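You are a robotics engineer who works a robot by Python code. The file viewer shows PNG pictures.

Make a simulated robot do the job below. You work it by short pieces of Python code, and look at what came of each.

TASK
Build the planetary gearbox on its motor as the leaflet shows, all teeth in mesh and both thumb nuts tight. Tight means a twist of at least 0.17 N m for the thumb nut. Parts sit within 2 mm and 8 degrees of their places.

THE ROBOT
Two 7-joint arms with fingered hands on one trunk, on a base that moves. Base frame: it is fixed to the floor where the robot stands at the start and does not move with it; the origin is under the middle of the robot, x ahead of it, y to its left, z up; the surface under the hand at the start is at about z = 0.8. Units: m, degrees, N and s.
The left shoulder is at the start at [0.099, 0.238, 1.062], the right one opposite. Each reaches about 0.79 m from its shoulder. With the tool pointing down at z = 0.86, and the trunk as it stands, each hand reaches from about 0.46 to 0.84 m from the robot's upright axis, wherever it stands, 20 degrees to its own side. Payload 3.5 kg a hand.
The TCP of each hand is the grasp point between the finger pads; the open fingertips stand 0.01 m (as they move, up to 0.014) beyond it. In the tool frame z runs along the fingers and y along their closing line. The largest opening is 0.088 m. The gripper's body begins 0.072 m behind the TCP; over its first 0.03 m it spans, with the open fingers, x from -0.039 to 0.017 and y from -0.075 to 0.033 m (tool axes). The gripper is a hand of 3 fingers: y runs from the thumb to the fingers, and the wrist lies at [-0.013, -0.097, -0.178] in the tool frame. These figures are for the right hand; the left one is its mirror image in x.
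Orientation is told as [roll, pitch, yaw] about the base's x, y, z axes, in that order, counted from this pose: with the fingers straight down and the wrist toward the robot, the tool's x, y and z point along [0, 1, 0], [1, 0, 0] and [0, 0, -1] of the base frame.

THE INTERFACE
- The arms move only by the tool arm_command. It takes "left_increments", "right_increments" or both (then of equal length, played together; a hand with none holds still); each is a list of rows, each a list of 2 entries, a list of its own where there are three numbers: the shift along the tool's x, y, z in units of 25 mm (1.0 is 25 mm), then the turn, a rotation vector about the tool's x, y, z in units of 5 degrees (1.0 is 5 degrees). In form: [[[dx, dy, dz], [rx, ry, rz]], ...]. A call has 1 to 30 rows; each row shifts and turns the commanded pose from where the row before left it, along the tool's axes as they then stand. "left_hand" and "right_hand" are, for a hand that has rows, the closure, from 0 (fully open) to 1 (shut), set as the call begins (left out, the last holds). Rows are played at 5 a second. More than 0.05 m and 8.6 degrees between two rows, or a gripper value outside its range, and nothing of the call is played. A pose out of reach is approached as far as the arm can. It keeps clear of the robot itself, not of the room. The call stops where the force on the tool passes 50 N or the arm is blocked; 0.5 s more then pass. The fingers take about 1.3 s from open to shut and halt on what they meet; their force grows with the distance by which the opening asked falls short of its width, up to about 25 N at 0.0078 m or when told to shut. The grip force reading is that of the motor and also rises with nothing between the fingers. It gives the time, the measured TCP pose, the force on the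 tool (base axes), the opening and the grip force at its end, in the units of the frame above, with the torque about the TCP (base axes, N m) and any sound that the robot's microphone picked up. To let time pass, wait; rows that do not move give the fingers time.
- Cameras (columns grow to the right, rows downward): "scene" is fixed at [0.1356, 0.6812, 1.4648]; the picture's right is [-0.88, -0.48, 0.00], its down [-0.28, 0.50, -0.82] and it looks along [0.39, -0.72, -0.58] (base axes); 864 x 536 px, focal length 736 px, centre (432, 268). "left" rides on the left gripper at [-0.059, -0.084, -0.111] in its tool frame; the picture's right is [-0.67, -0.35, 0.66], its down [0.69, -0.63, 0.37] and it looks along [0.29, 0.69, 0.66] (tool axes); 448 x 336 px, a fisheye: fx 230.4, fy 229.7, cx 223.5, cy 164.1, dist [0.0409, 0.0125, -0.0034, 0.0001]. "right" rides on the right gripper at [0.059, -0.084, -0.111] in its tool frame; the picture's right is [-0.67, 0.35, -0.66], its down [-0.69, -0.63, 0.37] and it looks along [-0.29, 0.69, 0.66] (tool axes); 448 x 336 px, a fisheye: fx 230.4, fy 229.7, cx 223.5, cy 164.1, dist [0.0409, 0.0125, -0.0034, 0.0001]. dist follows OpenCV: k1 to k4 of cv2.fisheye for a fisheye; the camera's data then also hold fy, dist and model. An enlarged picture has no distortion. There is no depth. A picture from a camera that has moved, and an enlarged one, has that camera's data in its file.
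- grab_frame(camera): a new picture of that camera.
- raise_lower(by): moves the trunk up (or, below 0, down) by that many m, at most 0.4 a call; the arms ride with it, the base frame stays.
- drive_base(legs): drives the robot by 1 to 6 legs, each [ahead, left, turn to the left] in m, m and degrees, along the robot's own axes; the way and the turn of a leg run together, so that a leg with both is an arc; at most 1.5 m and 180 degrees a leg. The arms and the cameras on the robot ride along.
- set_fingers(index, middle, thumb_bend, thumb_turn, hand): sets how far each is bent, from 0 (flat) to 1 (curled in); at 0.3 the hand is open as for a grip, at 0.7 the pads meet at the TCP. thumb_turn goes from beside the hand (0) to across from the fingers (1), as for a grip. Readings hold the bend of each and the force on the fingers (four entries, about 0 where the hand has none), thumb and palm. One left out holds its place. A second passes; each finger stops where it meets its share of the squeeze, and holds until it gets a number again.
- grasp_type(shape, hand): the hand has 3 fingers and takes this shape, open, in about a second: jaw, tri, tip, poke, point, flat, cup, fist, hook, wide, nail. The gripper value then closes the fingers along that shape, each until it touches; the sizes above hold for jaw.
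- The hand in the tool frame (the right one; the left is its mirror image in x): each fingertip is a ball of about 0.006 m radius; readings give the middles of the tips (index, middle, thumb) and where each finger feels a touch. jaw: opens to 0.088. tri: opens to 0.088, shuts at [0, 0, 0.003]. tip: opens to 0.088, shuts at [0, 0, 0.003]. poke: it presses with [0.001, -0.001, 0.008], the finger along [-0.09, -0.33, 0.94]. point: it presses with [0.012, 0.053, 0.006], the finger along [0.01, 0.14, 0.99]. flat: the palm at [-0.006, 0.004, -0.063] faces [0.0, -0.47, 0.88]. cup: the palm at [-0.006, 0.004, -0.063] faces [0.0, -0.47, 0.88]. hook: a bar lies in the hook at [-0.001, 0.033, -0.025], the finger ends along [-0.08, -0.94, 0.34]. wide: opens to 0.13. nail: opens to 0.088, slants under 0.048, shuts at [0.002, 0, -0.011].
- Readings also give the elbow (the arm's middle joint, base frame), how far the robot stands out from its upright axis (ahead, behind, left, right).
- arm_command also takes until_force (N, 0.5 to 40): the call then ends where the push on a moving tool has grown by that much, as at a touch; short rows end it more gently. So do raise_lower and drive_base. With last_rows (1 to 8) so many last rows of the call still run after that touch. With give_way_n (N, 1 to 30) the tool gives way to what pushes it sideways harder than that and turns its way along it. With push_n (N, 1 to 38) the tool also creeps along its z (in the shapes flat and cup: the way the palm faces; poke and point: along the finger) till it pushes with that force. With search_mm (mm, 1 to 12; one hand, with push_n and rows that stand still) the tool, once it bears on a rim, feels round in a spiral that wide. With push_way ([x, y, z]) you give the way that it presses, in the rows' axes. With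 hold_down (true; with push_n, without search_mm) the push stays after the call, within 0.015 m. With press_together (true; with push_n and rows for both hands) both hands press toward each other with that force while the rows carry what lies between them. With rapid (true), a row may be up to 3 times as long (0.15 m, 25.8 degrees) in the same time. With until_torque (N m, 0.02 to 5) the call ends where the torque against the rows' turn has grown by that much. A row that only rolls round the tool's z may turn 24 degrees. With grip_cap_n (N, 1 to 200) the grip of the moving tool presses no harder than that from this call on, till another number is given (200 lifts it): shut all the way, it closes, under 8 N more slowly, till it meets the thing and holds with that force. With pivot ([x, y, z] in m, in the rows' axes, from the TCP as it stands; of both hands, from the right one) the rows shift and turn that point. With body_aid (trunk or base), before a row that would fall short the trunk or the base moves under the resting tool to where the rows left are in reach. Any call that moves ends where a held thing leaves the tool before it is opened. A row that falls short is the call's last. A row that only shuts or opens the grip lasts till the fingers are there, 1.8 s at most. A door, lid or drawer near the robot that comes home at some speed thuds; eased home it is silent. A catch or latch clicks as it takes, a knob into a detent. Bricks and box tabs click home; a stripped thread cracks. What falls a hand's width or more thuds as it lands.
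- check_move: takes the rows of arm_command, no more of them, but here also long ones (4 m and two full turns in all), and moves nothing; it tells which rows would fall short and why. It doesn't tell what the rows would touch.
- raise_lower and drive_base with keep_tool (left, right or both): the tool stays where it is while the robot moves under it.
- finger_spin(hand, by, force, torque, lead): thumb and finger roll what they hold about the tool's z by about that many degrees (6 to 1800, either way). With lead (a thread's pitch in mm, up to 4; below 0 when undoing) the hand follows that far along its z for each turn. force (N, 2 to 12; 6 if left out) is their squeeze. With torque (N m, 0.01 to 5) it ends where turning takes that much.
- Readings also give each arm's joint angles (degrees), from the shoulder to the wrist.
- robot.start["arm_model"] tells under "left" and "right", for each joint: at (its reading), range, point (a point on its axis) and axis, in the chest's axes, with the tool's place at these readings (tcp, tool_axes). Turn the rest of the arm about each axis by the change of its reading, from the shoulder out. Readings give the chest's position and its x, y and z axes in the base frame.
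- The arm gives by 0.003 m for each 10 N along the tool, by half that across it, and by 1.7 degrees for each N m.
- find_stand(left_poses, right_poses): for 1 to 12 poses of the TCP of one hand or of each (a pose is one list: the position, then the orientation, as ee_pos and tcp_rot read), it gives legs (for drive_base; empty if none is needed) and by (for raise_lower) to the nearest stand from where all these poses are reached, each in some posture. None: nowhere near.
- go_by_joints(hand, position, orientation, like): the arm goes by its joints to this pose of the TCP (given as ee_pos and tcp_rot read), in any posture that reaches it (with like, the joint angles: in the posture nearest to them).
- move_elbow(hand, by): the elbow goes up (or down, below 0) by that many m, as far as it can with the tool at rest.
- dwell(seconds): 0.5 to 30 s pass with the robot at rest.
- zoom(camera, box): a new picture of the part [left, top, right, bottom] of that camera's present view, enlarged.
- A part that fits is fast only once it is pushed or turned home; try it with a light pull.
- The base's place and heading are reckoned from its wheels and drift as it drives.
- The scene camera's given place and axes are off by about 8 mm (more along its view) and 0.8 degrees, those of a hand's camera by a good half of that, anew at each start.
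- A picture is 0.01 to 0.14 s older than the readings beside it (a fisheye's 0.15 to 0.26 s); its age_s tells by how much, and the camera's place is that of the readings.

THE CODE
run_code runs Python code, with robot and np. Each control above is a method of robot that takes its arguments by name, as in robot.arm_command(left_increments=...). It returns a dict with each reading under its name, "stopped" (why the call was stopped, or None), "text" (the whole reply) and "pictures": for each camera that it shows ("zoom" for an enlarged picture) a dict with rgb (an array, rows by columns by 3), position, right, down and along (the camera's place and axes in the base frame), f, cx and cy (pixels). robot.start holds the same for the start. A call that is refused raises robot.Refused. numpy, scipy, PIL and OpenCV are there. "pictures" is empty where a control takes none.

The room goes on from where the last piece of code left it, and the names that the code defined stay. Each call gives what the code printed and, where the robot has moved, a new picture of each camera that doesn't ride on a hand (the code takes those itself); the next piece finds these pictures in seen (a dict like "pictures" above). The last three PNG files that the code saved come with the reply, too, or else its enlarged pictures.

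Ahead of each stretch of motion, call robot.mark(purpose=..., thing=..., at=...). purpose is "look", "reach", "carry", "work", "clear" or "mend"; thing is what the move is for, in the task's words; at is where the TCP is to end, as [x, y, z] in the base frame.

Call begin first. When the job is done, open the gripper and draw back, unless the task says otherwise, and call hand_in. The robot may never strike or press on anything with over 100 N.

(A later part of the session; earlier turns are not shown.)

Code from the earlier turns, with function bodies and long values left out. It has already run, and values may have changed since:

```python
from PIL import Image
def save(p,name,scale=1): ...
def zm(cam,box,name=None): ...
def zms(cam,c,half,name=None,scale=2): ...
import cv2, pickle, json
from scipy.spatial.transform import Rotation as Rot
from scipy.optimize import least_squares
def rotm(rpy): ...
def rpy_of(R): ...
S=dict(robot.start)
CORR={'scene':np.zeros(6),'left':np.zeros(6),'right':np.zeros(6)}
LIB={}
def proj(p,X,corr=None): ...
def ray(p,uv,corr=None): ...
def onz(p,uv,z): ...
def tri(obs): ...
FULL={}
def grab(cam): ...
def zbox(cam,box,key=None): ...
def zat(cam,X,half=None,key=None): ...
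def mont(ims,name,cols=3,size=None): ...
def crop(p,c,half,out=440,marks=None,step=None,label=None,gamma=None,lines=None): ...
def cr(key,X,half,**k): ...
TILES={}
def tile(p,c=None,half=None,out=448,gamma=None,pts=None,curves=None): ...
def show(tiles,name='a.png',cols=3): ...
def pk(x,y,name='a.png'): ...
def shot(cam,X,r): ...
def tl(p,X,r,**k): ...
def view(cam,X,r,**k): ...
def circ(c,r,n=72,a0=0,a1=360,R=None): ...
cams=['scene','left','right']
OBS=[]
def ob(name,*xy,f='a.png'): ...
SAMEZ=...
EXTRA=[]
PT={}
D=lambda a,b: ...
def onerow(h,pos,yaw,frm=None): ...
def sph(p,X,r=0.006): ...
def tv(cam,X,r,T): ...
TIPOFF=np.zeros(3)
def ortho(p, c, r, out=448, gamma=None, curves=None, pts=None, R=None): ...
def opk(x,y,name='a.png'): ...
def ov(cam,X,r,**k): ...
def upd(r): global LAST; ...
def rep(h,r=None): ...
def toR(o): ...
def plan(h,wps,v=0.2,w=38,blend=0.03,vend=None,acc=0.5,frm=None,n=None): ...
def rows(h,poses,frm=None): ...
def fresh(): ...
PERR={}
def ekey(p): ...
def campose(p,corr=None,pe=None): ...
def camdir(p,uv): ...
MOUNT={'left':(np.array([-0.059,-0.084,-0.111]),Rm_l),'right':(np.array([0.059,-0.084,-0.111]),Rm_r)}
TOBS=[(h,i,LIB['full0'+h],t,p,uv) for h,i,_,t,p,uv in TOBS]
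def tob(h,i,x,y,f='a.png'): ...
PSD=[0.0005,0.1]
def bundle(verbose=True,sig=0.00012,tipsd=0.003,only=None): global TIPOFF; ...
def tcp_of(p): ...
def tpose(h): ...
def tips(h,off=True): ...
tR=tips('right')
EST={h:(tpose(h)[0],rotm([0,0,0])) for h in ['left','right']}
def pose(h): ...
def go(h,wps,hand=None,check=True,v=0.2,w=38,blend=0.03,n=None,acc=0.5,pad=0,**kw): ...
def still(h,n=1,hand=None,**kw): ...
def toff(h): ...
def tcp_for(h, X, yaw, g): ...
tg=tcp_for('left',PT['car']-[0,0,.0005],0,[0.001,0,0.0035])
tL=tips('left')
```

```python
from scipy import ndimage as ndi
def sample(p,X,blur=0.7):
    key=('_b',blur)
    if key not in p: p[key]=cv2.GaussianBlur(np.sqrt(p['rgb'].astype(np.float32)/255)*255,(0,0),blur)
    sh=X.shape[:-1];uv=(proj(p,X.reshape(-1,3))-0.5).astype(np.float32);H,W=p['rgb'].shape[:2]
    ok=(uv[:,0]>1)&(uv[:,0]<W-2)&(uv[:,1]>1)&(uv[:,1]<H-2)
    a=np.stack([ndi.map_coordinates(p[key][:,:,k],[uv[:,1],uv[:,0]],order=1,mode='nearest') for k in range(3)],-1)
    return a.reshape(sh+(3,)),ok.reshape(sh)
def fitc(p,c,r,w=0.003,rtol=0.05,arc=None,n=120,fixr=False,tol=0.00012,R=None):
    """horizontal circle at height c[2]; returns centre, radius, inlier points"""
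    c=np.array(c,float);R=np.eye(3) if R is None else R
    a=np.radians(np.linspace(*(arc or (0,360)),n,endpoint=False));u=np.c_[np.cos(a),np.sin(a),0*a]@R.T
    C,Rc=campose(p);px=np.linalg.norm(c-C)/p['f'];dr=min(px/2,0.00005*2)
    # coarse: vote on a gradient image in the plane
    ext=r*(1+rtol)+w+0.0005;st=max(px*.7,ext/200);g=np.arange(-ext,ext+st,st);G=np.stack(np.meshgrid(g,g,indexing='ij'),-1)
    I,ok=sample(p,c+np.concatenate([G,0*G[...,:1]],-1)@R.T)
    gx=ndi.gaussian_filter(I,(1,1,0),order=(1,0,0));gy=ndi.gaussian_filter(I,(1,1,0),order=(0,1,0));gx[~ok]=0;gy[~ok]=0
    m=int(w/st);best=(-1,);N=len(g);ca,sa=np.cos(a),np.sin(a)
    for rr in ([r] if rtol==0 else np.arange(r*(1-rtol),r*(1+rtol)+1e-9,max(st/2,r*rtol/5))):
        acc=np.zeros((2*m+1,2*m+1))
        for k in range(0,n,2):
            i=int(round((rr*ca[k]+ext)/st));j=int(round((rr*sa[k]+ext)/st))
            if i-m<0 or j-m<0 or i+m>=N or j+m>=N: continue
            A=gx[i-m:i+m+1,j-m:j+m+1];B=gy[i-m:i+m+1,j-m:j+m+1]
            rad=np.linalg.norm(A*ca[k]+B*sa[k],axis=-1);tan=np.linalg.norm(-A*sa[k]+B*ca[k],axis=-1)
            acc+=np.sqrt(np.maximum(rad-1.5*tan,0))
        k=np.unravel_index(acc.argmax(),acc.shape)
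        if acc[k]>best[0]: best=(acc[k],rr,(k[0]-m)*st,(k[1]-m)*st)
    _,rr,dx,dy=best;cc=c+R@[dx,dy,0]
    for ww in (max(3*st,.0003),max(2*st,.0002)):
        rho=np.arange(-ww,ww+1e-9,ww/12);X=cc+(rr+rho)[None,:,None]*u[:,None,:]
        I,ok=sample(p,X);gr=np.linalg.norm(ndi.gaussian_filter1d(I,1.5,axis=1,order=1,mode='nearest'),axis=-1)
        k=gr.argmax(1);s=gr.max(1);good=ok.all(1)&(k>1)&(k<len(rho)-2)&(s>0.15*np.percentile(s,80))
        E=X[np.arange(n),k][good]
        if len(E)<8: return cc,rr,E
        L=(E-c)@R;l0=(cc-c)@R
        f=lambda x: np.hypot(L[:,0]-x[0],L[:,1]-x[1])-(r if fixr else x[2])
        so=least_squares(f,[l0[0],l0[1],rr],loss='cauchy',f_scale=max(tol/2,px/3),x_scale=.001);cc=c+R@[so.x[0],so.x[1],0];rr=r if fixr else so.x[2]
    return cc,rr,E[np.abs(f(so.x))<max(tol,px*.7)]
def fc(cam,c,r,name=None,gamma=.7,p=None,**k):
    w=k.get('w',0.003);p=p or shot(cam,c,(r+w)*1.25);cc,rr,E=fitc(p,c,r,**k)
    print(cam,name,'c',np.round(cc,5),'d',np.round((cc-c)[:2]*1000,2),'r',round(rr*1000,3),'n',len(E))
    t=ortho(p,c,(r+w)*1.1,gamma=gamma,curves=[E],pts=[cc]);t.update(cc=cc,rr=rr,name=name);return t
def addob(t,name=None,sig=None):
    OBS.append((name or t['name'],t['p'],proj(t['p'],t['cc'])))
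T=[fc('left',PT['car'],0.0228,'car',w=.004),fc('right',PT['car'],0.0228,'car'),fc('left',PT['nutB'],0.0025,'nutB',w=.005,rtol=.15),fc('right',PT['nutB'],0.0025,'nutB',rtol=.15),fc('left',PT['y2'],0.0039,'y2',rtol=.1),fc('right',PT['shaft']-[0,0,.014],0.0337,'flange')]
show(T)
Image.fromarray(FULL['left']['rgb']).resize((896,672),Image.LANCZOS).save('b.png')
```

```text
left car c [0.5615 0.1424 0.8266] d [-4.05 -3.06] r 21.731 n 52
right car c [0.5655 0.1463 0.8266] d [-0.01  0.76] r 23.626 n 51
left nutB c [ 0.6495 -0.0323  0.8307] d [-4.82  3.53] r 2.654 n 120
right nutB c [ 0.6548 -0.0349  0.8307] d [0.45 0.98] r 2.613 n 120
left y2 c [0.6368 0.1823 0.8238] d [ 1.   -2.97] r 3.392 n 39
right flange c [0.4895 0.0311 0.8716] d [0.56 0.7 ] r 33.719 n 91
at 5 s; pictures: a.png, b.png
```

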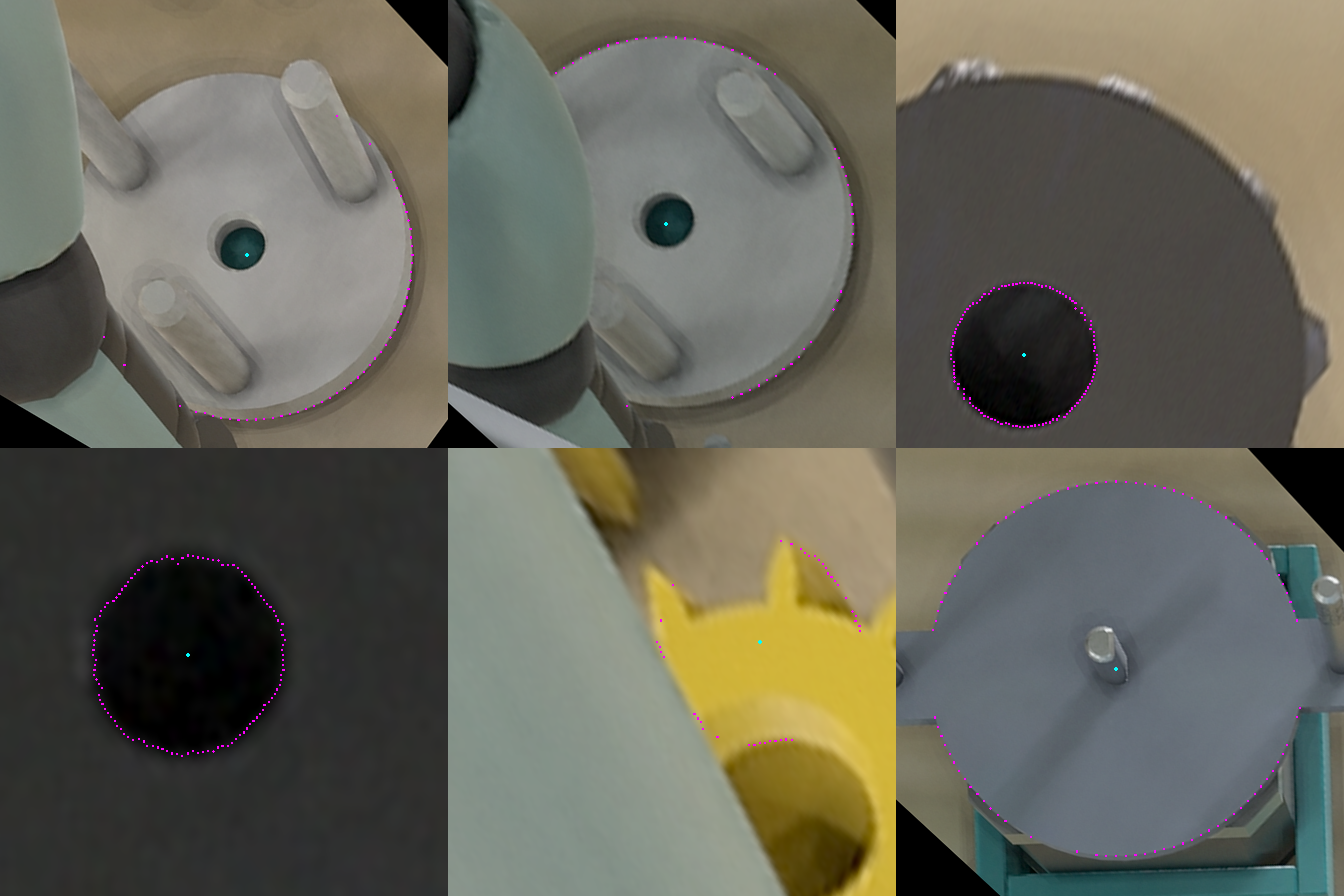

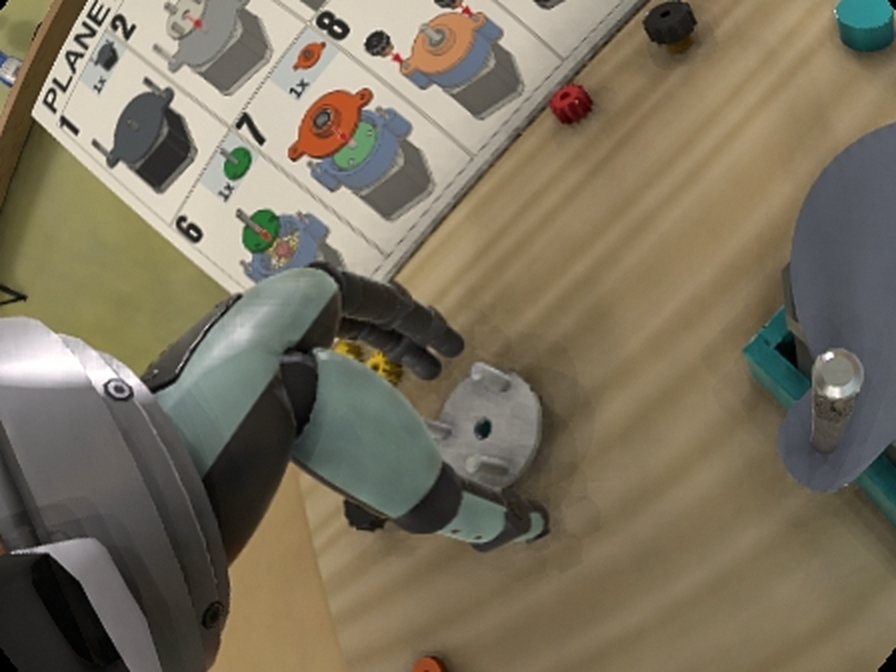

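```python
print(FULL['left']['age_s'],FULL['left']['position'])
upd(robot.dwell(seconds=0.5));rep('left');fresh()
print(FULL['left']['age_s'],FULL['left']['position'],tcp_of(FULL['left'])[0],tcp_of(FULL['right'])[0],S['right_ee_pos'])
tL=tips('left')
T=[fc('left',PT['car'],0.0033,'car',w=.004,rtol=.2),fc('right',PT['car'],0.0033,'car',rtol=.2),fc('left',PT['nutB'],0.0026,'nutB',w=.005,rtol=.1),fc('right',PT['nutB'],0.0026,'nutB',rtol=.1),ov('left',PT['studL'],.006),ov('left',PT['y2'],.012),tv('right',tL[0],.025,tL),tv('scene',tL[0],.025,tL),ov('left',PT['sun'],.012)]
show(T)
```

```text
0.218 [0.4838 0.0879 0.9429]
t=5.4 stop=None pos=[0.5665, 0.1465, 0.8334] rot=[0.0, 0.0, 0.0] F=[0.4, 0.5, -0.2] M=[0.02, 0.0, 0.01] w=0.0649 grip=0.0 ff=[0.0, 0.0, 0.0, 0.0, 0.0, 0.0]
   tips=[[-0.005, 0.0396, 0.0026], [0.0089, 0.0388, 0.0033], [-0.0004, -0.0397, 0.0031]] q=[64.9, 50.7, -46.6, 112.0, 71.6, -104.4, 96.9]
0.226 [0.484  0.0877 0.9433] [0.5678 0.1467 0.8321] [ 0.4502 -0.0952  1.1518] [0.4495, -0.0939, 1.1521]
left car c [0.5654 0.144  0.8266] d [-0.15 -1.5 ] r 3.389 n 117
right car c [0.5661 0.1461 0.8266] d [0.54 0.62] r 3.394 n 113
left nutB c [ 0.654  -0.0354  0.8307] d [-0.35  0.43] r 2.719 n 118
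right nutB c [ 0.6548 -0.0348  0.8307] d [0.49 1.02] r 2.618 n 120
at 5 s; pictures: scene, a.png
```

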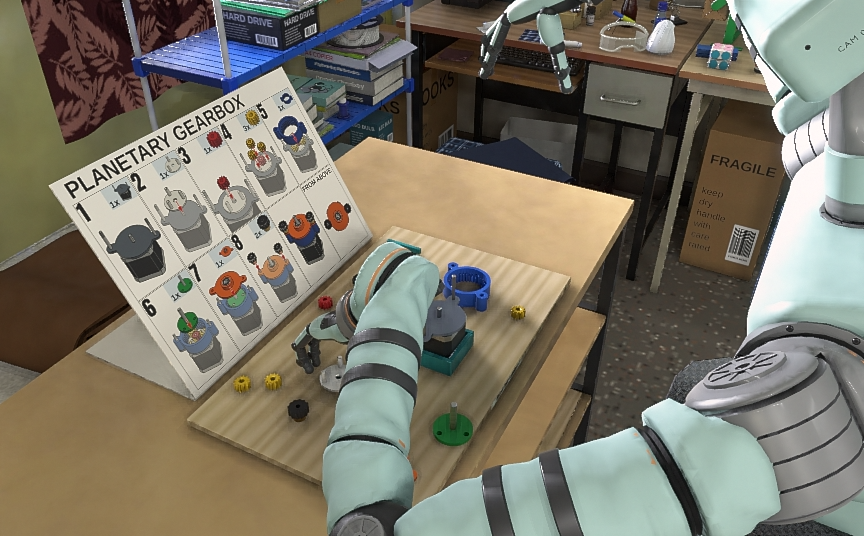

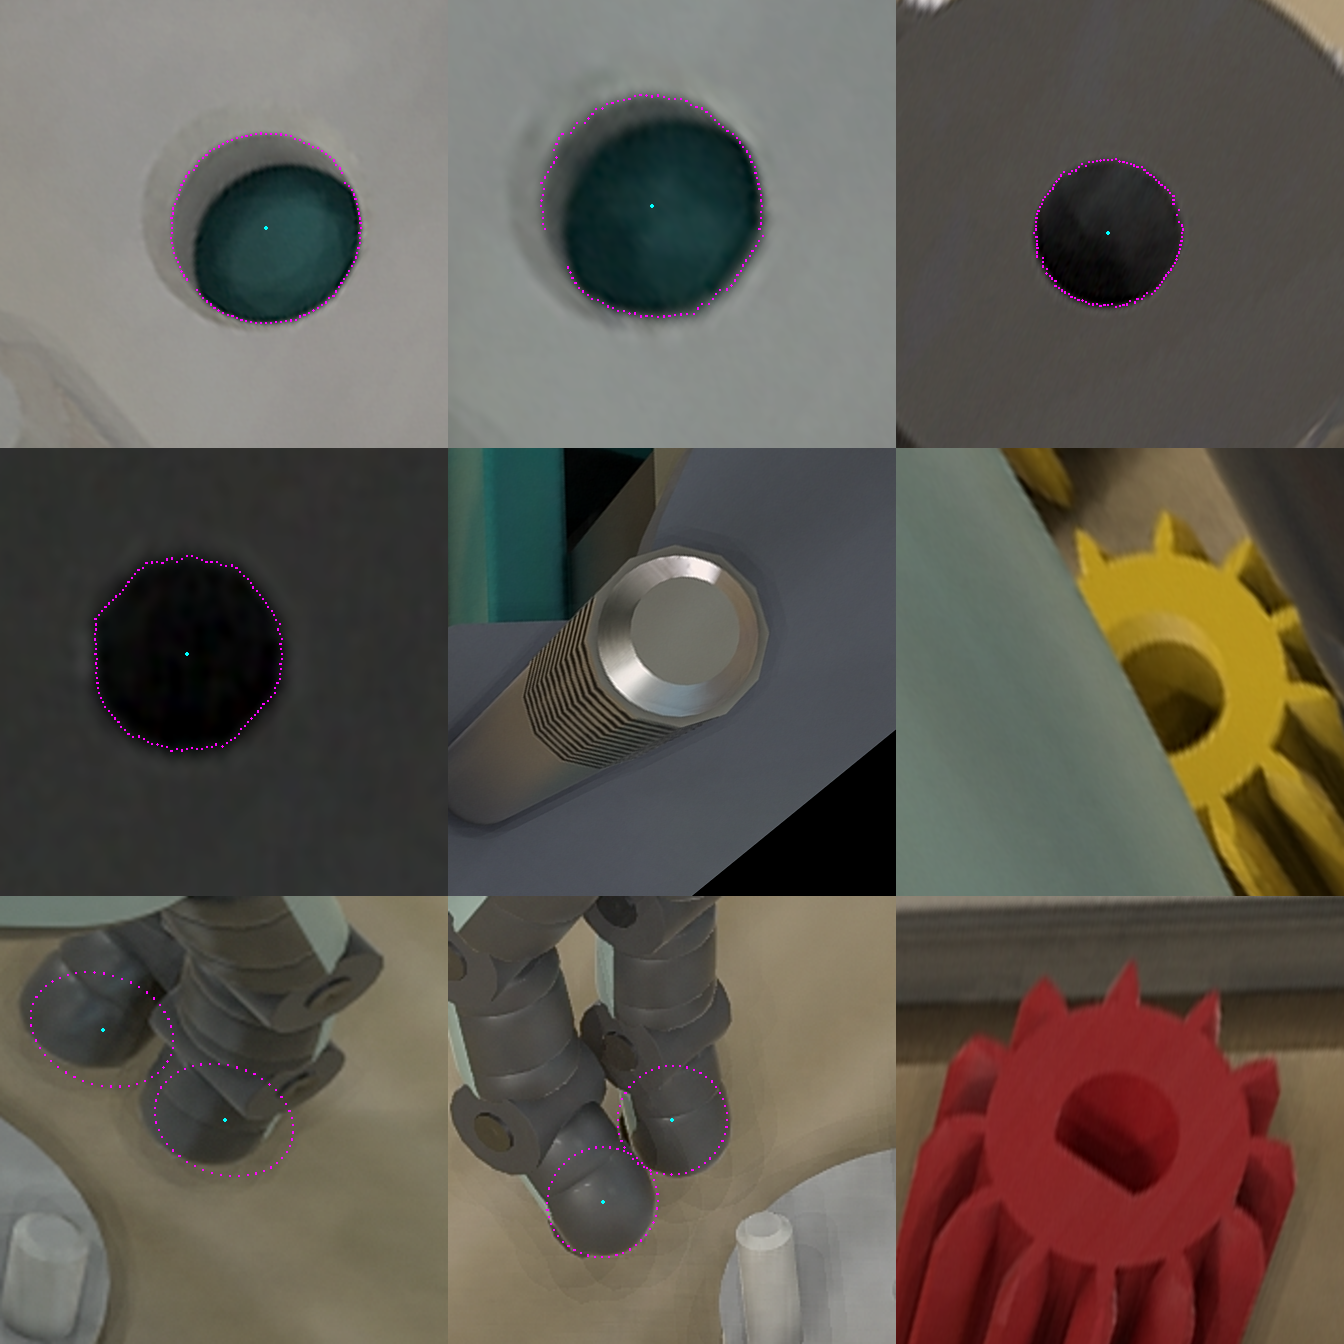

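```python
def oob(name,x,y,f='a.png'):
    tiles,cols,w=TILES[f];t=tiles[int(y//w)*cols+int(x//w)];OBS.append((name,t['p'],proj(t['p'],opk(x,y,f))))
oob('studL',684,630);oob('y2',1157,684);oob('sun',1117,1132)
for t in T[2:4]: addob(t)
for t in T[:2]: addob(t,'carh')
EXTRA.append(lambda X:(X['carh']-X['car']+[0,0,.0006])/np.array([.0001,.0001,.0003]) if 'carh' in X else [])
tob('left',0,215,1109);tob('left',1,92,1011);tob('left',0,676,1119);tob('left',1,602,1201)
T2=[fc('right',PT['studL'],0.00145,'studL',rtol=.15,w=.002),fc('right',PT['studR'],0.00145,'studR',rtol=.15,w=.002),fc('right',PT['ringN'],0.0027,'ringN',rtol=.15,w=.002),fc('scene',PT['studL'],0.00145,'studL',rtol=.15,w=.0015),fc('scene',PT['studR'],0.00145,'studR',rtol=.15,w=.0015),fc('scene',PT['nutA'],0.00265,'nutA',rtol=.1,w=.0015)]
show(T2)
```

```text
right studL c [0.4884 0.072  0.9094] d [0.96 1.02] r 1.463 n 109
right studR c [ 0.4913 -0.0096  0.9094] d [1.04 0.88] r 1.756 n 83
right ringN c [ 0.4817 -0.0795  0.8352] d [0.42 1.03] r 2.692 n 108
scene studL c [0.489  0.0724 0.9094] d [1.5  1.43] r 1.899 n 71
scene studR c [ 0.4899 -0.0111  0.9094] d [-0.39 -0.6 ] r 1.718 n 60
scene nutA c [0.5753 0.2122 0.8307] d [-0.05  0.03] r 2.731 n 120
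at 5 s; pictures: a.png
```

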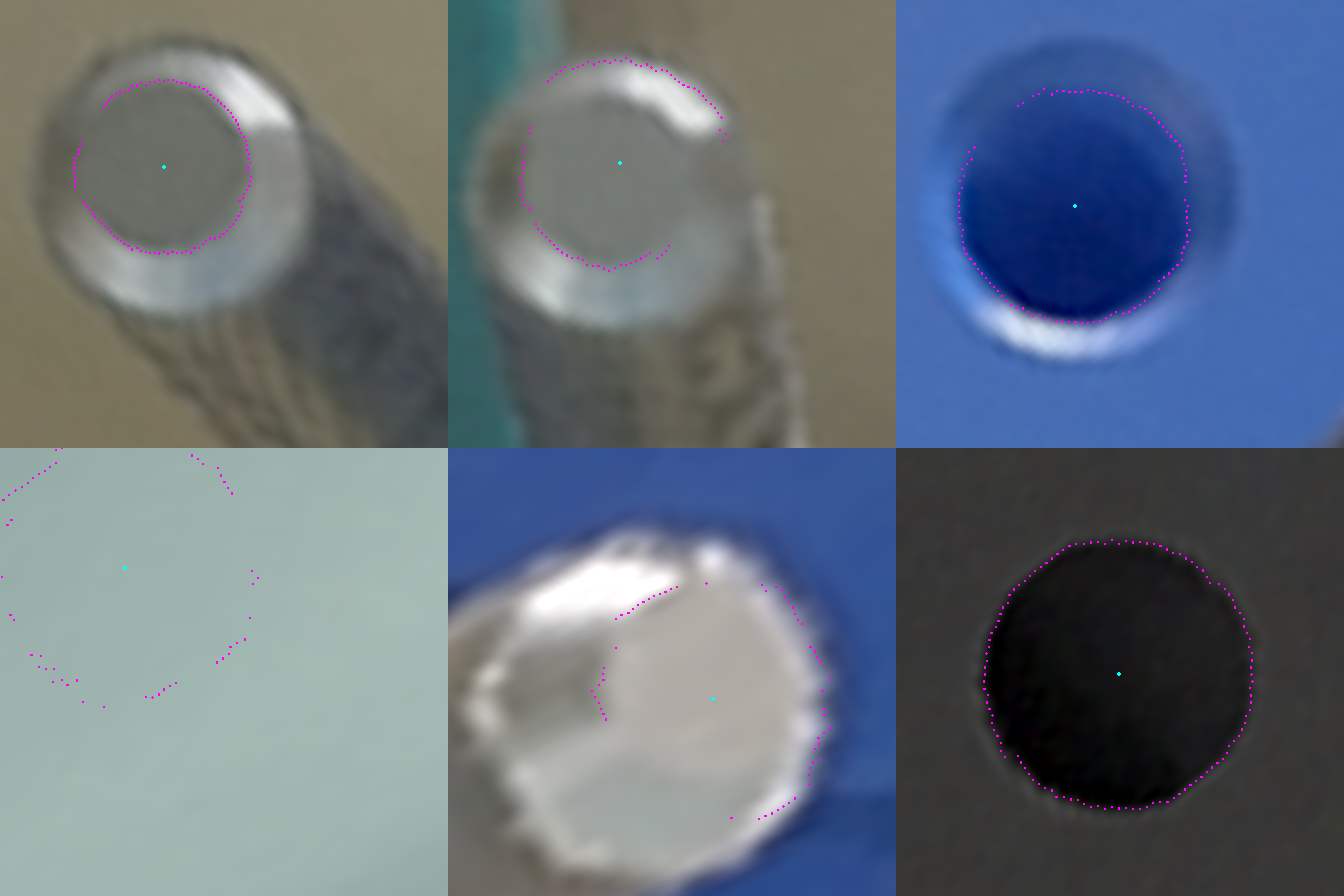

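```python
addob(T2[0]);addob(T2[5]);oob('studR',607,181);oob('ringN',1076,197)
OBS[:]=[o for i,o in enumerate(OBS) if not(o[0]=='ringN' and o[1]['cam']=='scene' and i>45)]
def bundle(verbose=True,sig=0.00012,tipsd=0.003,only=None):
    global TIPOFF
    names=sorted({o[0] for o in OBS if len({ekey(q[1]) for q in OBS if q[0]==o[0]})>1})
    obs=[o for o in OBS if o[0] in names];no=len(obs)
    pics=[o[1] for o in obs]+[t[4] for t in TOBS];uvs=[o[2] for o in obs]+[t[5] for t in TOBS]
    for p in pics: campose(p)
    keys=sorted({ekey(p) for p in pics+[t[2] for t in TOBS] if p['cam']!='scene'});nk=len(keys);ki={k:i for i,k in enumerate(keys)}
    X0=np.array([PT[n] if n in PT else tri([(o[1],o[2]) for o in obs if o[0]==n])[0] for n in names]);ni={n:i for i,n in enumerate(names)}
    C0=np.array([p['position'] for p in pics]);R0_=np.array([p['_R'] for p in pics]);d0=np.array([camdir(p,uv) for p,uv in zip(pics,uvs)])
    T0=np.array([tcp_of(p)[0] if p['cam']!='scene' else np.zeros(3) for p in pics])
    ci=np.array([cams.index(p['cam']) for p in pics]);ei=np.array([ki.get(ekey(p),nk) for p in pics]);xi=np.array([ni[o[0]] for o in obs])
    sg=np.array([p.get('sig',sig) for p in pics[:no]]+[0.0006]*len(TOBS))[:,None]
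    tT=np.array([tcp_of(t[2])[0] for t in TOBS]);tRm=np.array([tcp_of(t[2])[1] for t in TOBS]);tt=np.array([t[3] for t in TOBS]);tm=np.array([[1 if t[0]=='right' else -1,1,1] for t in TOBS]);te=np.array([ki[ekey(t[2])] for t in TOBS])
    o1=21+6*nk;mv=lambda A,b: np.einsum('nij,nj->ni',A,b)
    pri=np.array([(0.006,0.006,0.012,.009,.009,.009) if c=='scene' else (0.0035,0.0035,0.006,.005,.005,.005) for c in cams])
    def res(x):
        co=x[:18].reshape(3,6);to=x[18:21];E=np.r_[x[21:o1].reshape(-1,6),np.zeros((1,6))];XX=x[o1:].reshape(-1,3);X=dict(zip(names,XX))
        RR=Rot.from_rotvec(co[:,3:]).as_matrix()[ci];QQ=Rot.from_rotvec(E[:,3:]).as_matrix();Q=QQ[ei]
        C=C0+mv(R0_,co[ci,:3]);C=T0+E[ei,:3]+mv(Q,C-T0)
        Xt=tT+E[te,:3]+mv(QQ[te]@tRm,tt+to*tm)
        d=mv(Q@R0_@RR,d0);v=np.r_[XX[xi],Xt]-C
        r=[((v-d*np.sum(v*d,1)[:,None])/sg).ravel(),to/tipsd,(co/pri).ravel(),(E[:-1]/np.r_[[PSD[0]]*3,[np.radians(PSD[1])]*3]).ravel()]
        for g in SAMEZ:
            g=[n for n in g if n in X]
            r.append([(X[n][2]-X[g[0]][2])/0.0001 for n in g[1:]])
        for f in EXTRA: r.append(np.atleast_1d(f(X)))
        return np.concatenate(r)
    x0=np.r_[np.concatenate([CORR[c] for c in cams]),TIPOFF,np.concatenate([PERR.get(k,np.zeros(6)) for k in keys]),X0.ravel()]
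    s=least_squares(res,x0,x_scale=0.001,loss='soft_l1',f_scale=2.5,max_nfev=30)
    x=s.x;CORR.update({c:x[6*i:6*i+6].copy() for i,c in enumerate(cams)});TIPOFF=x[18:21].copy()
    for k in keys: PERR[k]=x[21+6*ki[k]:27+6*ki[k]].copy()
    X=dict(zip(names,x[o1:].reshape(-1,3).copy()));PT.update(X)
    cov=np.linalg.inv(s.jac.T@s.jac);sd=np.sqrt(np.diag(cov))
    if verbose:
        print('cost',round(s.cost,1),'tipoff',TIPOFF*1000,sd[18:21]*1000)
        for i,c in enumerate(cams): print(c,np.round(CORR[c][:3]*1000,2),np.round(np.degrees(CORR[c][3:]),2),'sd',np.round(sd[6*i:6*i+3]*1000,2),np.round(np.degrees(sd[6*i+3:6*i+6]),2))
        if verbose>1:
            for k in keys: print(k[0],np.array(k[1:]),np.round(PERR[k][:3]*1000,2),np.round(np.degrees(PERR[k][3:]),2))
        r=res(x);k=3*no
        print('tip res',[round(float(np.linalg.norm(r[k+3*i:k+3*i+3]))*.6,1) for i in range(len(TOBS))])
        for j,n in enumerate(names):
            if only is None or n in only: print(n,np.round(X[n],4),'sd',np.round(sd[o1+3*j:o1+3+3*j]*1000,1),'res',' '.join(f"{o[1]['cam'][0]}{np.linalg.norm(r[3*i:3*i+3])*sg[i,0]*1000:.2f}" for i,o in enumerate(obs) if o[0]==n))
PSD[:]=[0.0008,0.1]
bundle(2)
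print(D('studL','studR'),D('ringN','ringF'),D('lidF','lidN'),D('pinA','pinB'),D('pinA','pinC'),D('pinB','pinC'),D('gh1','gh2'))
tg=tcp_for('left',PT['car']-[0,0,.0005],0,[0.001,0,0.0035]);print(tpose('left')[0],rpy_of(tpose('left')[1]),tg)
```

```text
cost 68.5 tipoff [ 1.9941 -2.3884  1.5503] [0.5894 2.2579 2.1961]
scene [-0.59 -2.89 16.72] [-0.06 -0.41 -0.64] sd [2.38 2.02 2.42] [0.07 0.1  0.07]
left [ -1.25  -4.08 -10.2 ] [ 0.03 -0.37  0.13] sd [1.52 1.53 2.38] [0.1 0.1 0.1]
right [-3.07 -2.36  4.64] [-0.25  0.34 -0.05] sd [1.55 1.53 2.44] [0.1  0.11 0.1 ]
left [0.3117 0.2549 1.1938] [ 0.34 -0.31  0.48] [-0.02 -0.1   0.03]
left [0.4772 0.0884 1.0124] [-0.05 -0.34 -0.63] [ 0.02  0.08 -0.01]
left [0.484  0.0877 0.9433] [-0.96  0.48  0.92] [ 0.04 -0.04 -0.03]
right [ 0.3661 -0.0375  1.2625] [ 0.39  1.44 -0.03] [ 0.03 -0.04 -0.08]
right [ 0.3663 -0.036   1.2628] [ 0.52 -0.36 -0.64] [-0.04  0.03  0.02]
right [ 0.3664 -0.036   1.2628] [-0.36 -0.59 -0.05] [-0.03 -0.02  0.02]
tip res [0.4, 0.2, 0.5, 0.7, 0.6, 0.8, 0.6, 1.3, 0.7, 0.1, 1.1, 0.5, 0.3, 0.4, 0.2, 0.4, 0.1, 0.0, 0.6, 0.5, 0.4, 0.4, 0.1, 0.4]
car [0.5656 0.146  0.8262] sd [2.3 0.5 2.3] res s0.15 l0.06 r0.28 l0.01 r0.13
carh [0.5656 0.146  0.8256] sd [2.3 0.6 2.3] res l0.05 r0.02
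gh1 [0.4179 0.1572 0.8172] sd [2.3 0.6 2.3] res s0.08 l0.08
gh2 [0.3904 0.143  0.8172] sd [2.3 0.6 2.3] res s0.04 l0.04
gtop [0.4087 0.1415 0.8548] sd [2.3 0.6 2.3] res s0.07 l0.07
lid [0.4585 0.2228 0.8245] sd [2.3 0.7 2.3] res s0.01 l0.01
lidF [0.4996 0.2219 0.8154] sd [2.3 0.7 2.3] res s0.14 l0.12
lidN [0.418  0.2235 0.8153] sd [2.3 0.7 2.3] res s0.09 l0.07
nutA [0.5755 0.2127 0.8302] sd [2.3 0.6 2.3] res s0.01 l0.10 r0.10 s0.03
nutB [ 0.6544 -0.0356  0.8303] sd [2.4 0.6 2.3] res r0.08 l0.15 l0.05 r0.05
pinA [0.5735 0.1301 0.8434] sd [2.3 0.5 2.3] res s0.09 l0.16 r0.11 l0.14 r0.14
pinB [0.5752 0.1611 0.8435] sd [2.3 0.6 2.3] res s0.11 l0.31 r0.23 l0.10 r0.12
pinC [0.5475 0.1471 0.8434] sd [2.3 0.5 2.3] res s0.03 l0.03 r0.17 l0.15 r0.19
ringF [ 0.5505 -0.1244  0.8346] sd [2.4 0.6 2.3] res l0.02 r0.07 s0.10
ringN [ 0.4811 -0.0804  0.8347] sd [2.3 0.6 2.3] res s0.06 l0.12 r0.19 r0.04
shaft [0.489  0.0307 0.8852] sd [2.3 0.5 2.3] res s0.07 l0.35 r0.20 s0.17 l0.24 r0.17
studL [0.4876 0.0713 0.909 ] sd [2.3 0.5 2.3] res l0.15 r0.07 s0.04 l0.09 r0.15 l0.02 r0.07
studR [ 0.4903 -0.0102  0.909 ] sd [2.3 0.5 2.3] res l0.14 r0.13 s0.17 r0.19 r0.04
sun [0.6752 0.0244 0.8231] sd [2.4 0.6 2.3] res l0.09 r0.06 l0.05 l0.12
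y1 [0.6666 0.2076 0.8233] sd [2.4 0.7 2.3] res s0.07 l0.12 r0.03
y2 [0.6361 0.1857 0.8233] sd [2.3 0.6 2.3] res s0.08 l0.08 r0.25 l0.30 l0.13
y3 [ 0.4294 -0.0906  0.8233] sd [2.4 0.6 2.3] res s0.03 r0.03
81.57668919953899 82.16601223590843 81.57589750142245 30.990172876717693 31.05712648248717 31.07063692235855 30.925090096275657
[0.5668 0.1471 0.8331] [-0.0153  0.0306  0.0223] [0.568  0.147  0.8307]
at 5 s; pictures: none, as the robot has not moved
```

```python
def anchor(h): EST[h]=(tpose(h)[0],EST[h][1])
anchor('left')
go('left',[(tg,0)],hand=0.36,n=2)
r=still('left',1,hand=1.0,grip_cap_n=10);print(r['text'])
upd(robot.dwell(seconds=0.5));fresh();tL=tips('left')
T=[fc('left',PT['carh'],0.0034,'carh',w=.004,rtol=.1),fc('right',PT['carh'],0.0034,'carh',rtol=.1),fc('left',PT['nutB'],0.0027,'nutB',w=.004,rtol=.1),tv('left',PT['car'],0.04,tL),tv('scene',PT['car']+[.015,0,0],0.03,tL),fc('left',PT['studL'],0.00145,'studL',rtol=.1)]
show(T)
```

```text
2 rows t=6.3 stop=None pos=[0.5688, 0.146, 0.829] rot=[0.0, 0.0, 0.0] F=[0.5, 0.3, -0.5] M=[0.0, 0.02, 0.01] w=0.0491 grip=0.0 ff=[0.0, 0.0, 0.0, 0.0, 0.1, 0.0]
   tips=[[-0.0049, 0.0288, 0.0045], [0.0088, 0.0326, 0.0029], [0.0004, -0.029, 0.0031]] q=[64.7, 50.4, -46.7, 111.7, 71.0, -104.0, 96.6]
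t=7.7 stop=None pos=[0.569, 0.1457, 0.8293] rot=[0.0, 0.0, 0.0] F=[0.5, -0.8, 0.0] M=[-0.01, -0.02, 0.03] w=0.0391 grip=9.7 ff=[4.7, 2.4, 0.1, 0.0, 7.2, 0.0]
   tips=[[-0.0052, 0.0251, 0.0034], [0.01, 0.0231, 0.0025], [0.0, -0.0287, 0.0034]] q=[64.8, 50.4, -46.7, 111.6, 71.1, -104.0, 96.7]
time_s: 7.7
left_ee_pos: [0.569, 0.1457, 0.8293]
left_tcp_rot: [0.0, 0.0, 0.0]
left_ft_force: [0.5, -0.8, 0.0]
left_mean force: [0.06, 0.27, 0.21]
left_moment: [-0.01, -0.02, 0.03]
left_width: 0.0391
left_finger_force: 9.7
left_shape: jaw
left_bend: [0.53, 0.54, 0.51, 1.0]
left_finger forces: [4.7, 2.4, 0.1, 0.0, 7.2, 0.0]
left_fingertips: [[-0.0052, 0.0251, 0.0034], [0.01, 0.0231, 0.0025], [0.0, -0.0287, 0.0034]]
left_touch: [[-0.0055, 0.0213, 0.0034], [0.0081, 0.0203, 0.0028], [-0.0013, -0.0239, 0.0018]]
left_joint angles: [64.8, 50.4, -46.7, 111.6, 71.1, -104.0, 96.7]
left_elbow: [0.3306, 0.4073, 0.9617]
right_ee_pos: [0.4494, -0.0938, 1.1521]
right_tcp_rot: [0.0, 0.2, 0.0]
right_ft_force: [-0.3, 0.1, -0.8]
right_mean force: [0.2, 0.11, -0.16]
right_moment: [0.0, 0.01, -0.01]
right_width: 0.0875
right_finger_force: 0.0
right_shape: jaw
right_bend: [0.3, 0.3, 0.3, 0.97]
right_finger forces: [0.0, 0.0, 0.0, 0.0, 0.1, 0.0]
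right_fingertips: [[0.0055, 0.049, 0.0022], [-0.0093, 0.05, 0.003], [0.0002, -0.0496, 0.0006]]
right_joint angles: [138.8, 66.6, -75.3, 114.0, -119.6, 112.7, -138.2]
right_elbow: [0.2911, -0.3798, 1.2701]
left joints allow a turn about the tool's z of: [160.0, -50.0]
trunk travel left (down, up): [-0.15, 0.305]
robot x, y, heading: [0.001, 0.0, -0.1]
stands out: [0.623, 0.234, 0.476, 0.44]
chest position: [0.0472, -0.0012, 1.067]
chest axes: [[0.9691, 0.0, -0.2466], [0.0, 1.0, -0.0002], [0.2466, 0.0002, 0.9691]]
left carh c [0.5635 0.1448 0.8256] d [-2.13 -1.14] r 3.363 n 117
right carh c [0.5651 0.1449 0.8256] d [-0.51 -1.1 ] r 3.378 n 110
left nutB c [ 0.6507 -0.0324  0.8303] d [-3.69  3.17] r 2.683 n 120
left studL c [0.4872 0.0727 0.909 ] d [-0.32  1.36] r 1.419 n 108
at 8 s; pictures: scene, a.png
```

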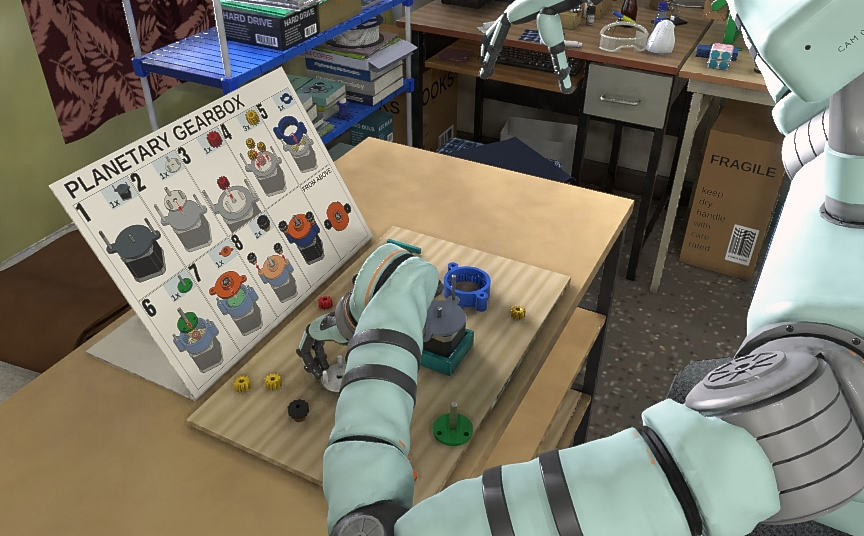

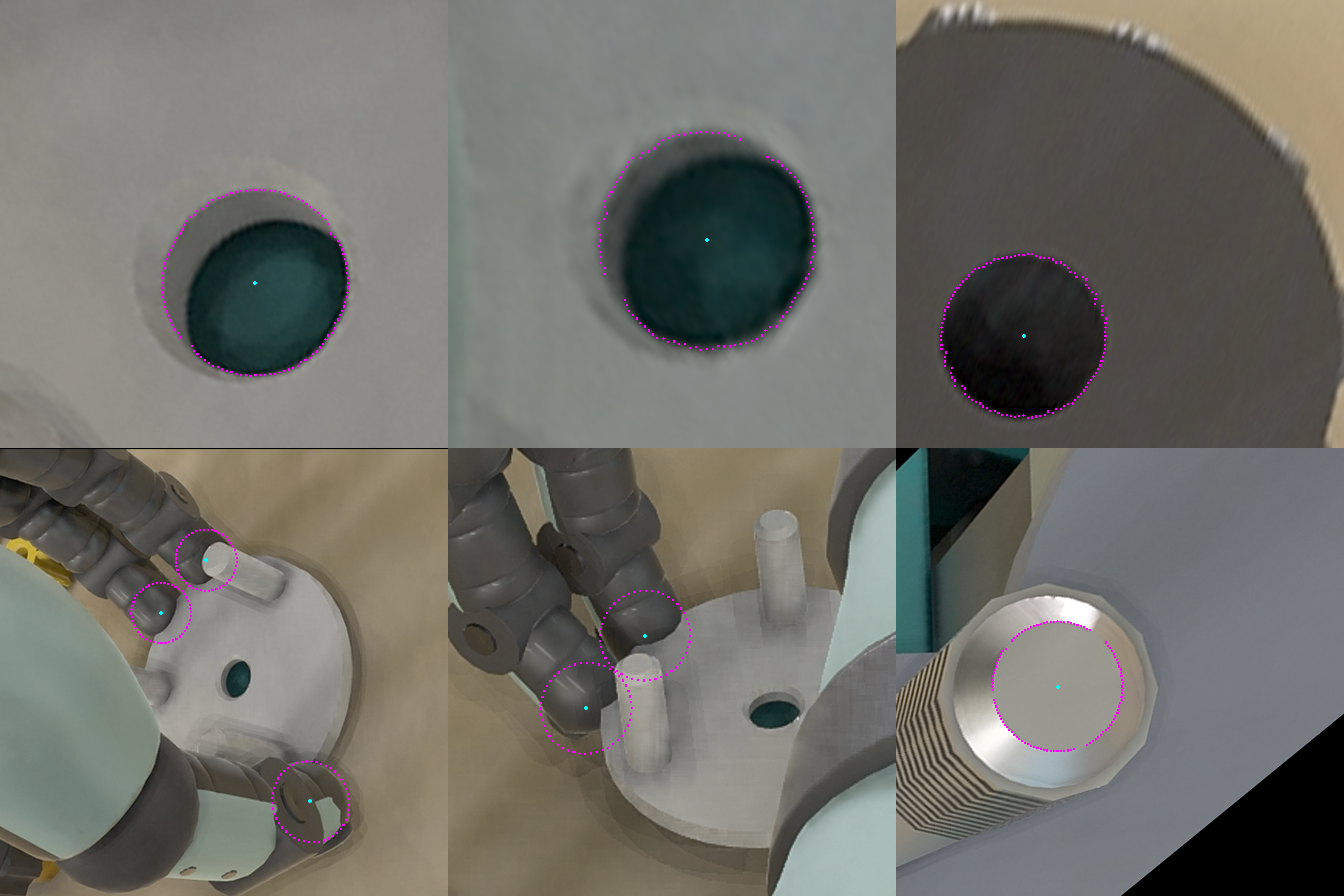

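```python
addob(T[2]);addob(T[5]);addob(T[0],'carh2');addob(T[1],'carh2')
t=ov('left',PT['sun'],.012);TS=fc('left',PT['sun']+[-.0035,.0015,0],0.007,'sun',w=.002,rtol=.05);addob(TS)
T3=[fc('right',PT['studL'],0.00145,'studL',rtol=.05,w=.002),fc('right',PT['nutB'],0.0027,'nutB',rtol=.05,w=.002)]
for t in T3: addob(t)
bundle(2,only=['carh','carh2','studL','nutB','sun'])
print(tpose('left')[0],EST['left'][0])
rc=(PT['ringN']+PT['ringF'])/2;ra=np.degrees(np.arctan2(*(PT['ringF']-PT['ringN'])[1::-1]));print(rc,ra)
MC=(PT['studL']+PT['studR'])/2;ma=np.degrees(np.arctan2(*(PT['studL']-PT['studR'])[1::-1]));print(MC,ma)
pr=shot('right',rc,0.04);ps=shot('scene',rc,0.05)
def spokes(c,a0,n,r0,r1): return [np.array(c)+np.outer(np.linspace(r0,r1,8),[np.cos(np.radians(a0+360/n*k)),np.sin(np.radians(a0+360/n*k)),0]) for k in range(n)]
c6=rc-[0,0,.007]
show([ortho(pr,c6,.036,out=660,gamma=.6,curves=spokes(c6,ra,36,.022,.025)),tl(ps,rc,.04,out=660,gamma=.6,curves=spokes(c6,ra,36,.0255,.029)+spokes(rc-[0,0,.0235],ra,36,.022,.0255))],'b.png')
show([TS]+T3)
```

```text
left sun c [0.6712 0.0264 0.823 ] d [-0.45  0.5 ] r 7.05 n 88
right studL c [0.488  0.0713 0.909 ] d [0.46 0.03] r 1.462 n 100
right nutB c [ 0.6543 -0.0354  0.8303] d [-0.01  0.17] r 2.601 n 120
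cost 76.0 tipoff [ 1.897  -2.3051  1.6296] [0.564  2.2514 2.1968]
scene [-0.57 -2.75 15.75] [-0.08 -0.41 -0.66] sd [2.37 2.01 2.37] [0.06 0.1  0.06]
left [ -1.3   -4.1  -10.32] [ 0.02 -0.38  0.1 ] sd [1.52 1.52 2.38] [0.09 0.09 0.09]
right [-2.98 -2.26  4.54] [-0.25  0.32 -0.05] sd [1.55 1.52 2.44] [0.1 0.1 0.1]
left [0.3117 0.2549 1.1938] [0.15 0.01 0.36] [-0.   -0.07  0.02]
left [0.4772 0.0884 1.0124] [-0.03 -0.15 -1.08] [ 0.03  0.12 -0.02]
left [0.484  0.0877 0.9433] [-0.97  0.68  0.39] [ 0.06 -0.01 -0.04]
left [0.4845 0.088  0.9397] [ 0.18 -0.72  1.43] [-0.05 -0.09  0.02]
right [ 0.3661 -0.0375  1.2625] [ 0.48  1.43 -0.17] [ 0.03 -0.03 -0.08]
right [ 0.3663 -0.036   1.2628] [ 0.33 -0.34 -0.62] [-0.05  0.01  0.01]
right [ 0.3664 -0.036   1.2628] [-0.26 -0.62 -0.2 ] [-0.02 -0.01  0.03]
tip res [0.4, 0.2, 0.5, 0.6, 0.6, 0.8, 0.6, 1.4, 0.7, 0.1, 1.2, 0.6, 0.3, 0.3, 0.2, 0.4, 0.1, 0.1, 0.7, 0.4, 0.4, 0.4, 0.1, 0.4]
carh [0.5657 0.1463 0.825 ] sd [2.3 0.5 2.3] res l0.05 r0.02
carh2 [0.5652 0.1453 0.8247] sd [2.4 0.8 2.7] res l0.02 r0.02
nutB [ 0.6545 -0.0354  0.8297] sd [2.4 0.5 2.3] res r0.09 l0.14 l0.04 r0.03 l0.02 r0.05
studL [0.4876 0.0715 0.9085] sd [2.3 0.4 2.3] res l0.15 r0.03 s0.07 l0.11 r0.27 l0.02 r0.05 l0.03 r0.31
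sun [0.6754 0.0246 0.8224] sd [2.4 0.5 2.3] res l0.09 r0.05 l0.05 l0.12 l0.04
[0.5685 0.1463 0.83  ] [0.568  0.147  0.8307]
[ 0.5158 -0.1024  0.8341] -32.40601664118211
[0.4889 0.0306 0.9085] 91.88484823031224
at 8 s; pictures: b.png, a.png
```

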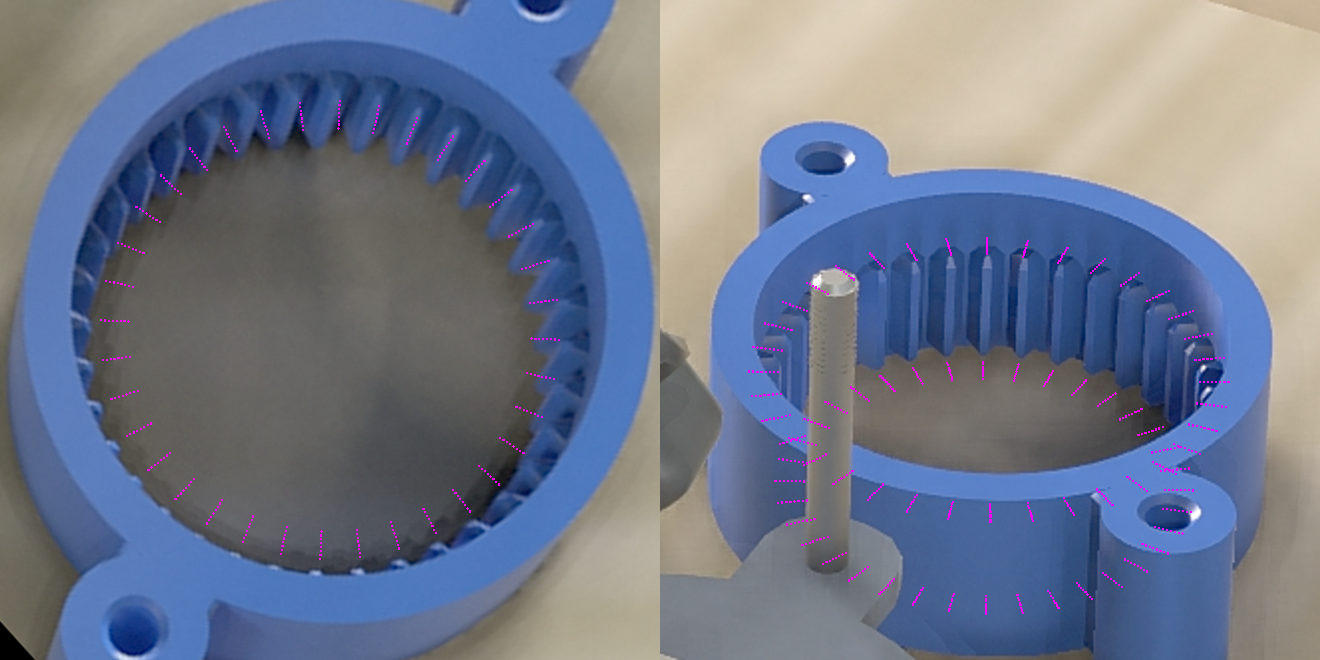

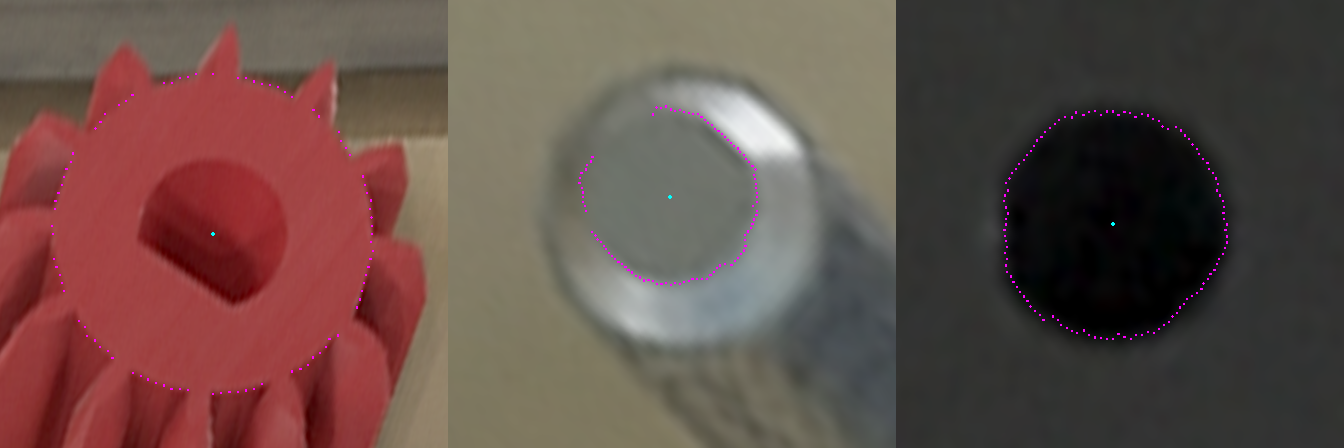

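```python
anchor('left')
def inhand(h,X): p,R=EST[h];return R.T@(np.array(X)-p)
def tcp_put(X,yaw,g): return np.array(X)-toR(yaw)@g
G=inhand('left',np.r_[PT['carh2'][:2],PT['car'][2]]);print(G)
ZS=PT['shaft'][2];ZF=ZS-0.014
def mc(z): c=(PT['studL']+PT['studR'])/2;return np.array([c[0],c[1],z])
tg=tcp_put(mc(ZS+0.007),-10,G);p0=EST['left'][0]
robot.mark(purpose='carry',thing='carrier',at=[float(x) for x in tg-[0,0,.015]])
go('left',[(np.r_[p0[:2],0.935],0),(np.r_[tg[:2],0.94],-10),(tg,-10)],v=0.15,pad=2,blend=.04)
fresh();cz=mc(ZS+0.007)
T=[fc('left',cz-[0,0,.0006],0.0034,'carh3',w=.003,rtol=.05),fc('right',cz-[0,0,.0006],0.0034,'carh3',rtol=.05),fc('left',PT['studR'],0.00145,'studR',rtol=.05),fc('right',PT['studR'],0.00145,'studR',rtol=.05),view('left',cz,.055),view('right',cz,.055),view('scene',cz,.055),tile(FULL['left'],half=224),fc('right',PT['nutB'],0.0027,'nutB',rtol=.05,w=.002)]
show(T)
```

```text
[-0.001  -0.0033  0.0045]
13 rows t=10.8 stop=None pos=[0.4921, 0.0305, 0.894] rot=[0.1, 0.2, -10.0] F=[-0.7, -0.2, 0.6] M=[0.0, 0.0, 0.01] w=0.0376 grip=10.2 ff=[6.5, 3.8, 0.0, 0.0, 10.1, 0.0]
   tips=[[-0.0052, 0.0238, 0.0034], [0.0095, 0.0228, 0.0042], [0.0005, -0.0286, 0.0039]] q=[80.6, 40.6, -54.6, 120.9, 87.4, -121.7, 116.8]
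left carh3 c [0.4874 0.0301 0.891 ] d [-1.49 -0.57] r 3.364 n 115
right carh3 c [0.4901 0.0303 0.891 ] d [ 1.16 -0.32] r 3.619 n 44
left studR c [ 0.4897 -0.0107  0.9085] d [-0.57 -0.53] r 1.544 n 90
right studR c [ 0.4907 -0.0104  0.9085] d [ 0.4  -0.24] r 1.743 n 81
right nutB c [ 0.655  -0.0354  0.8297] d [0.49 0.05] r 2.631 n 120
at 11 s; pictures: scene, a.png
```

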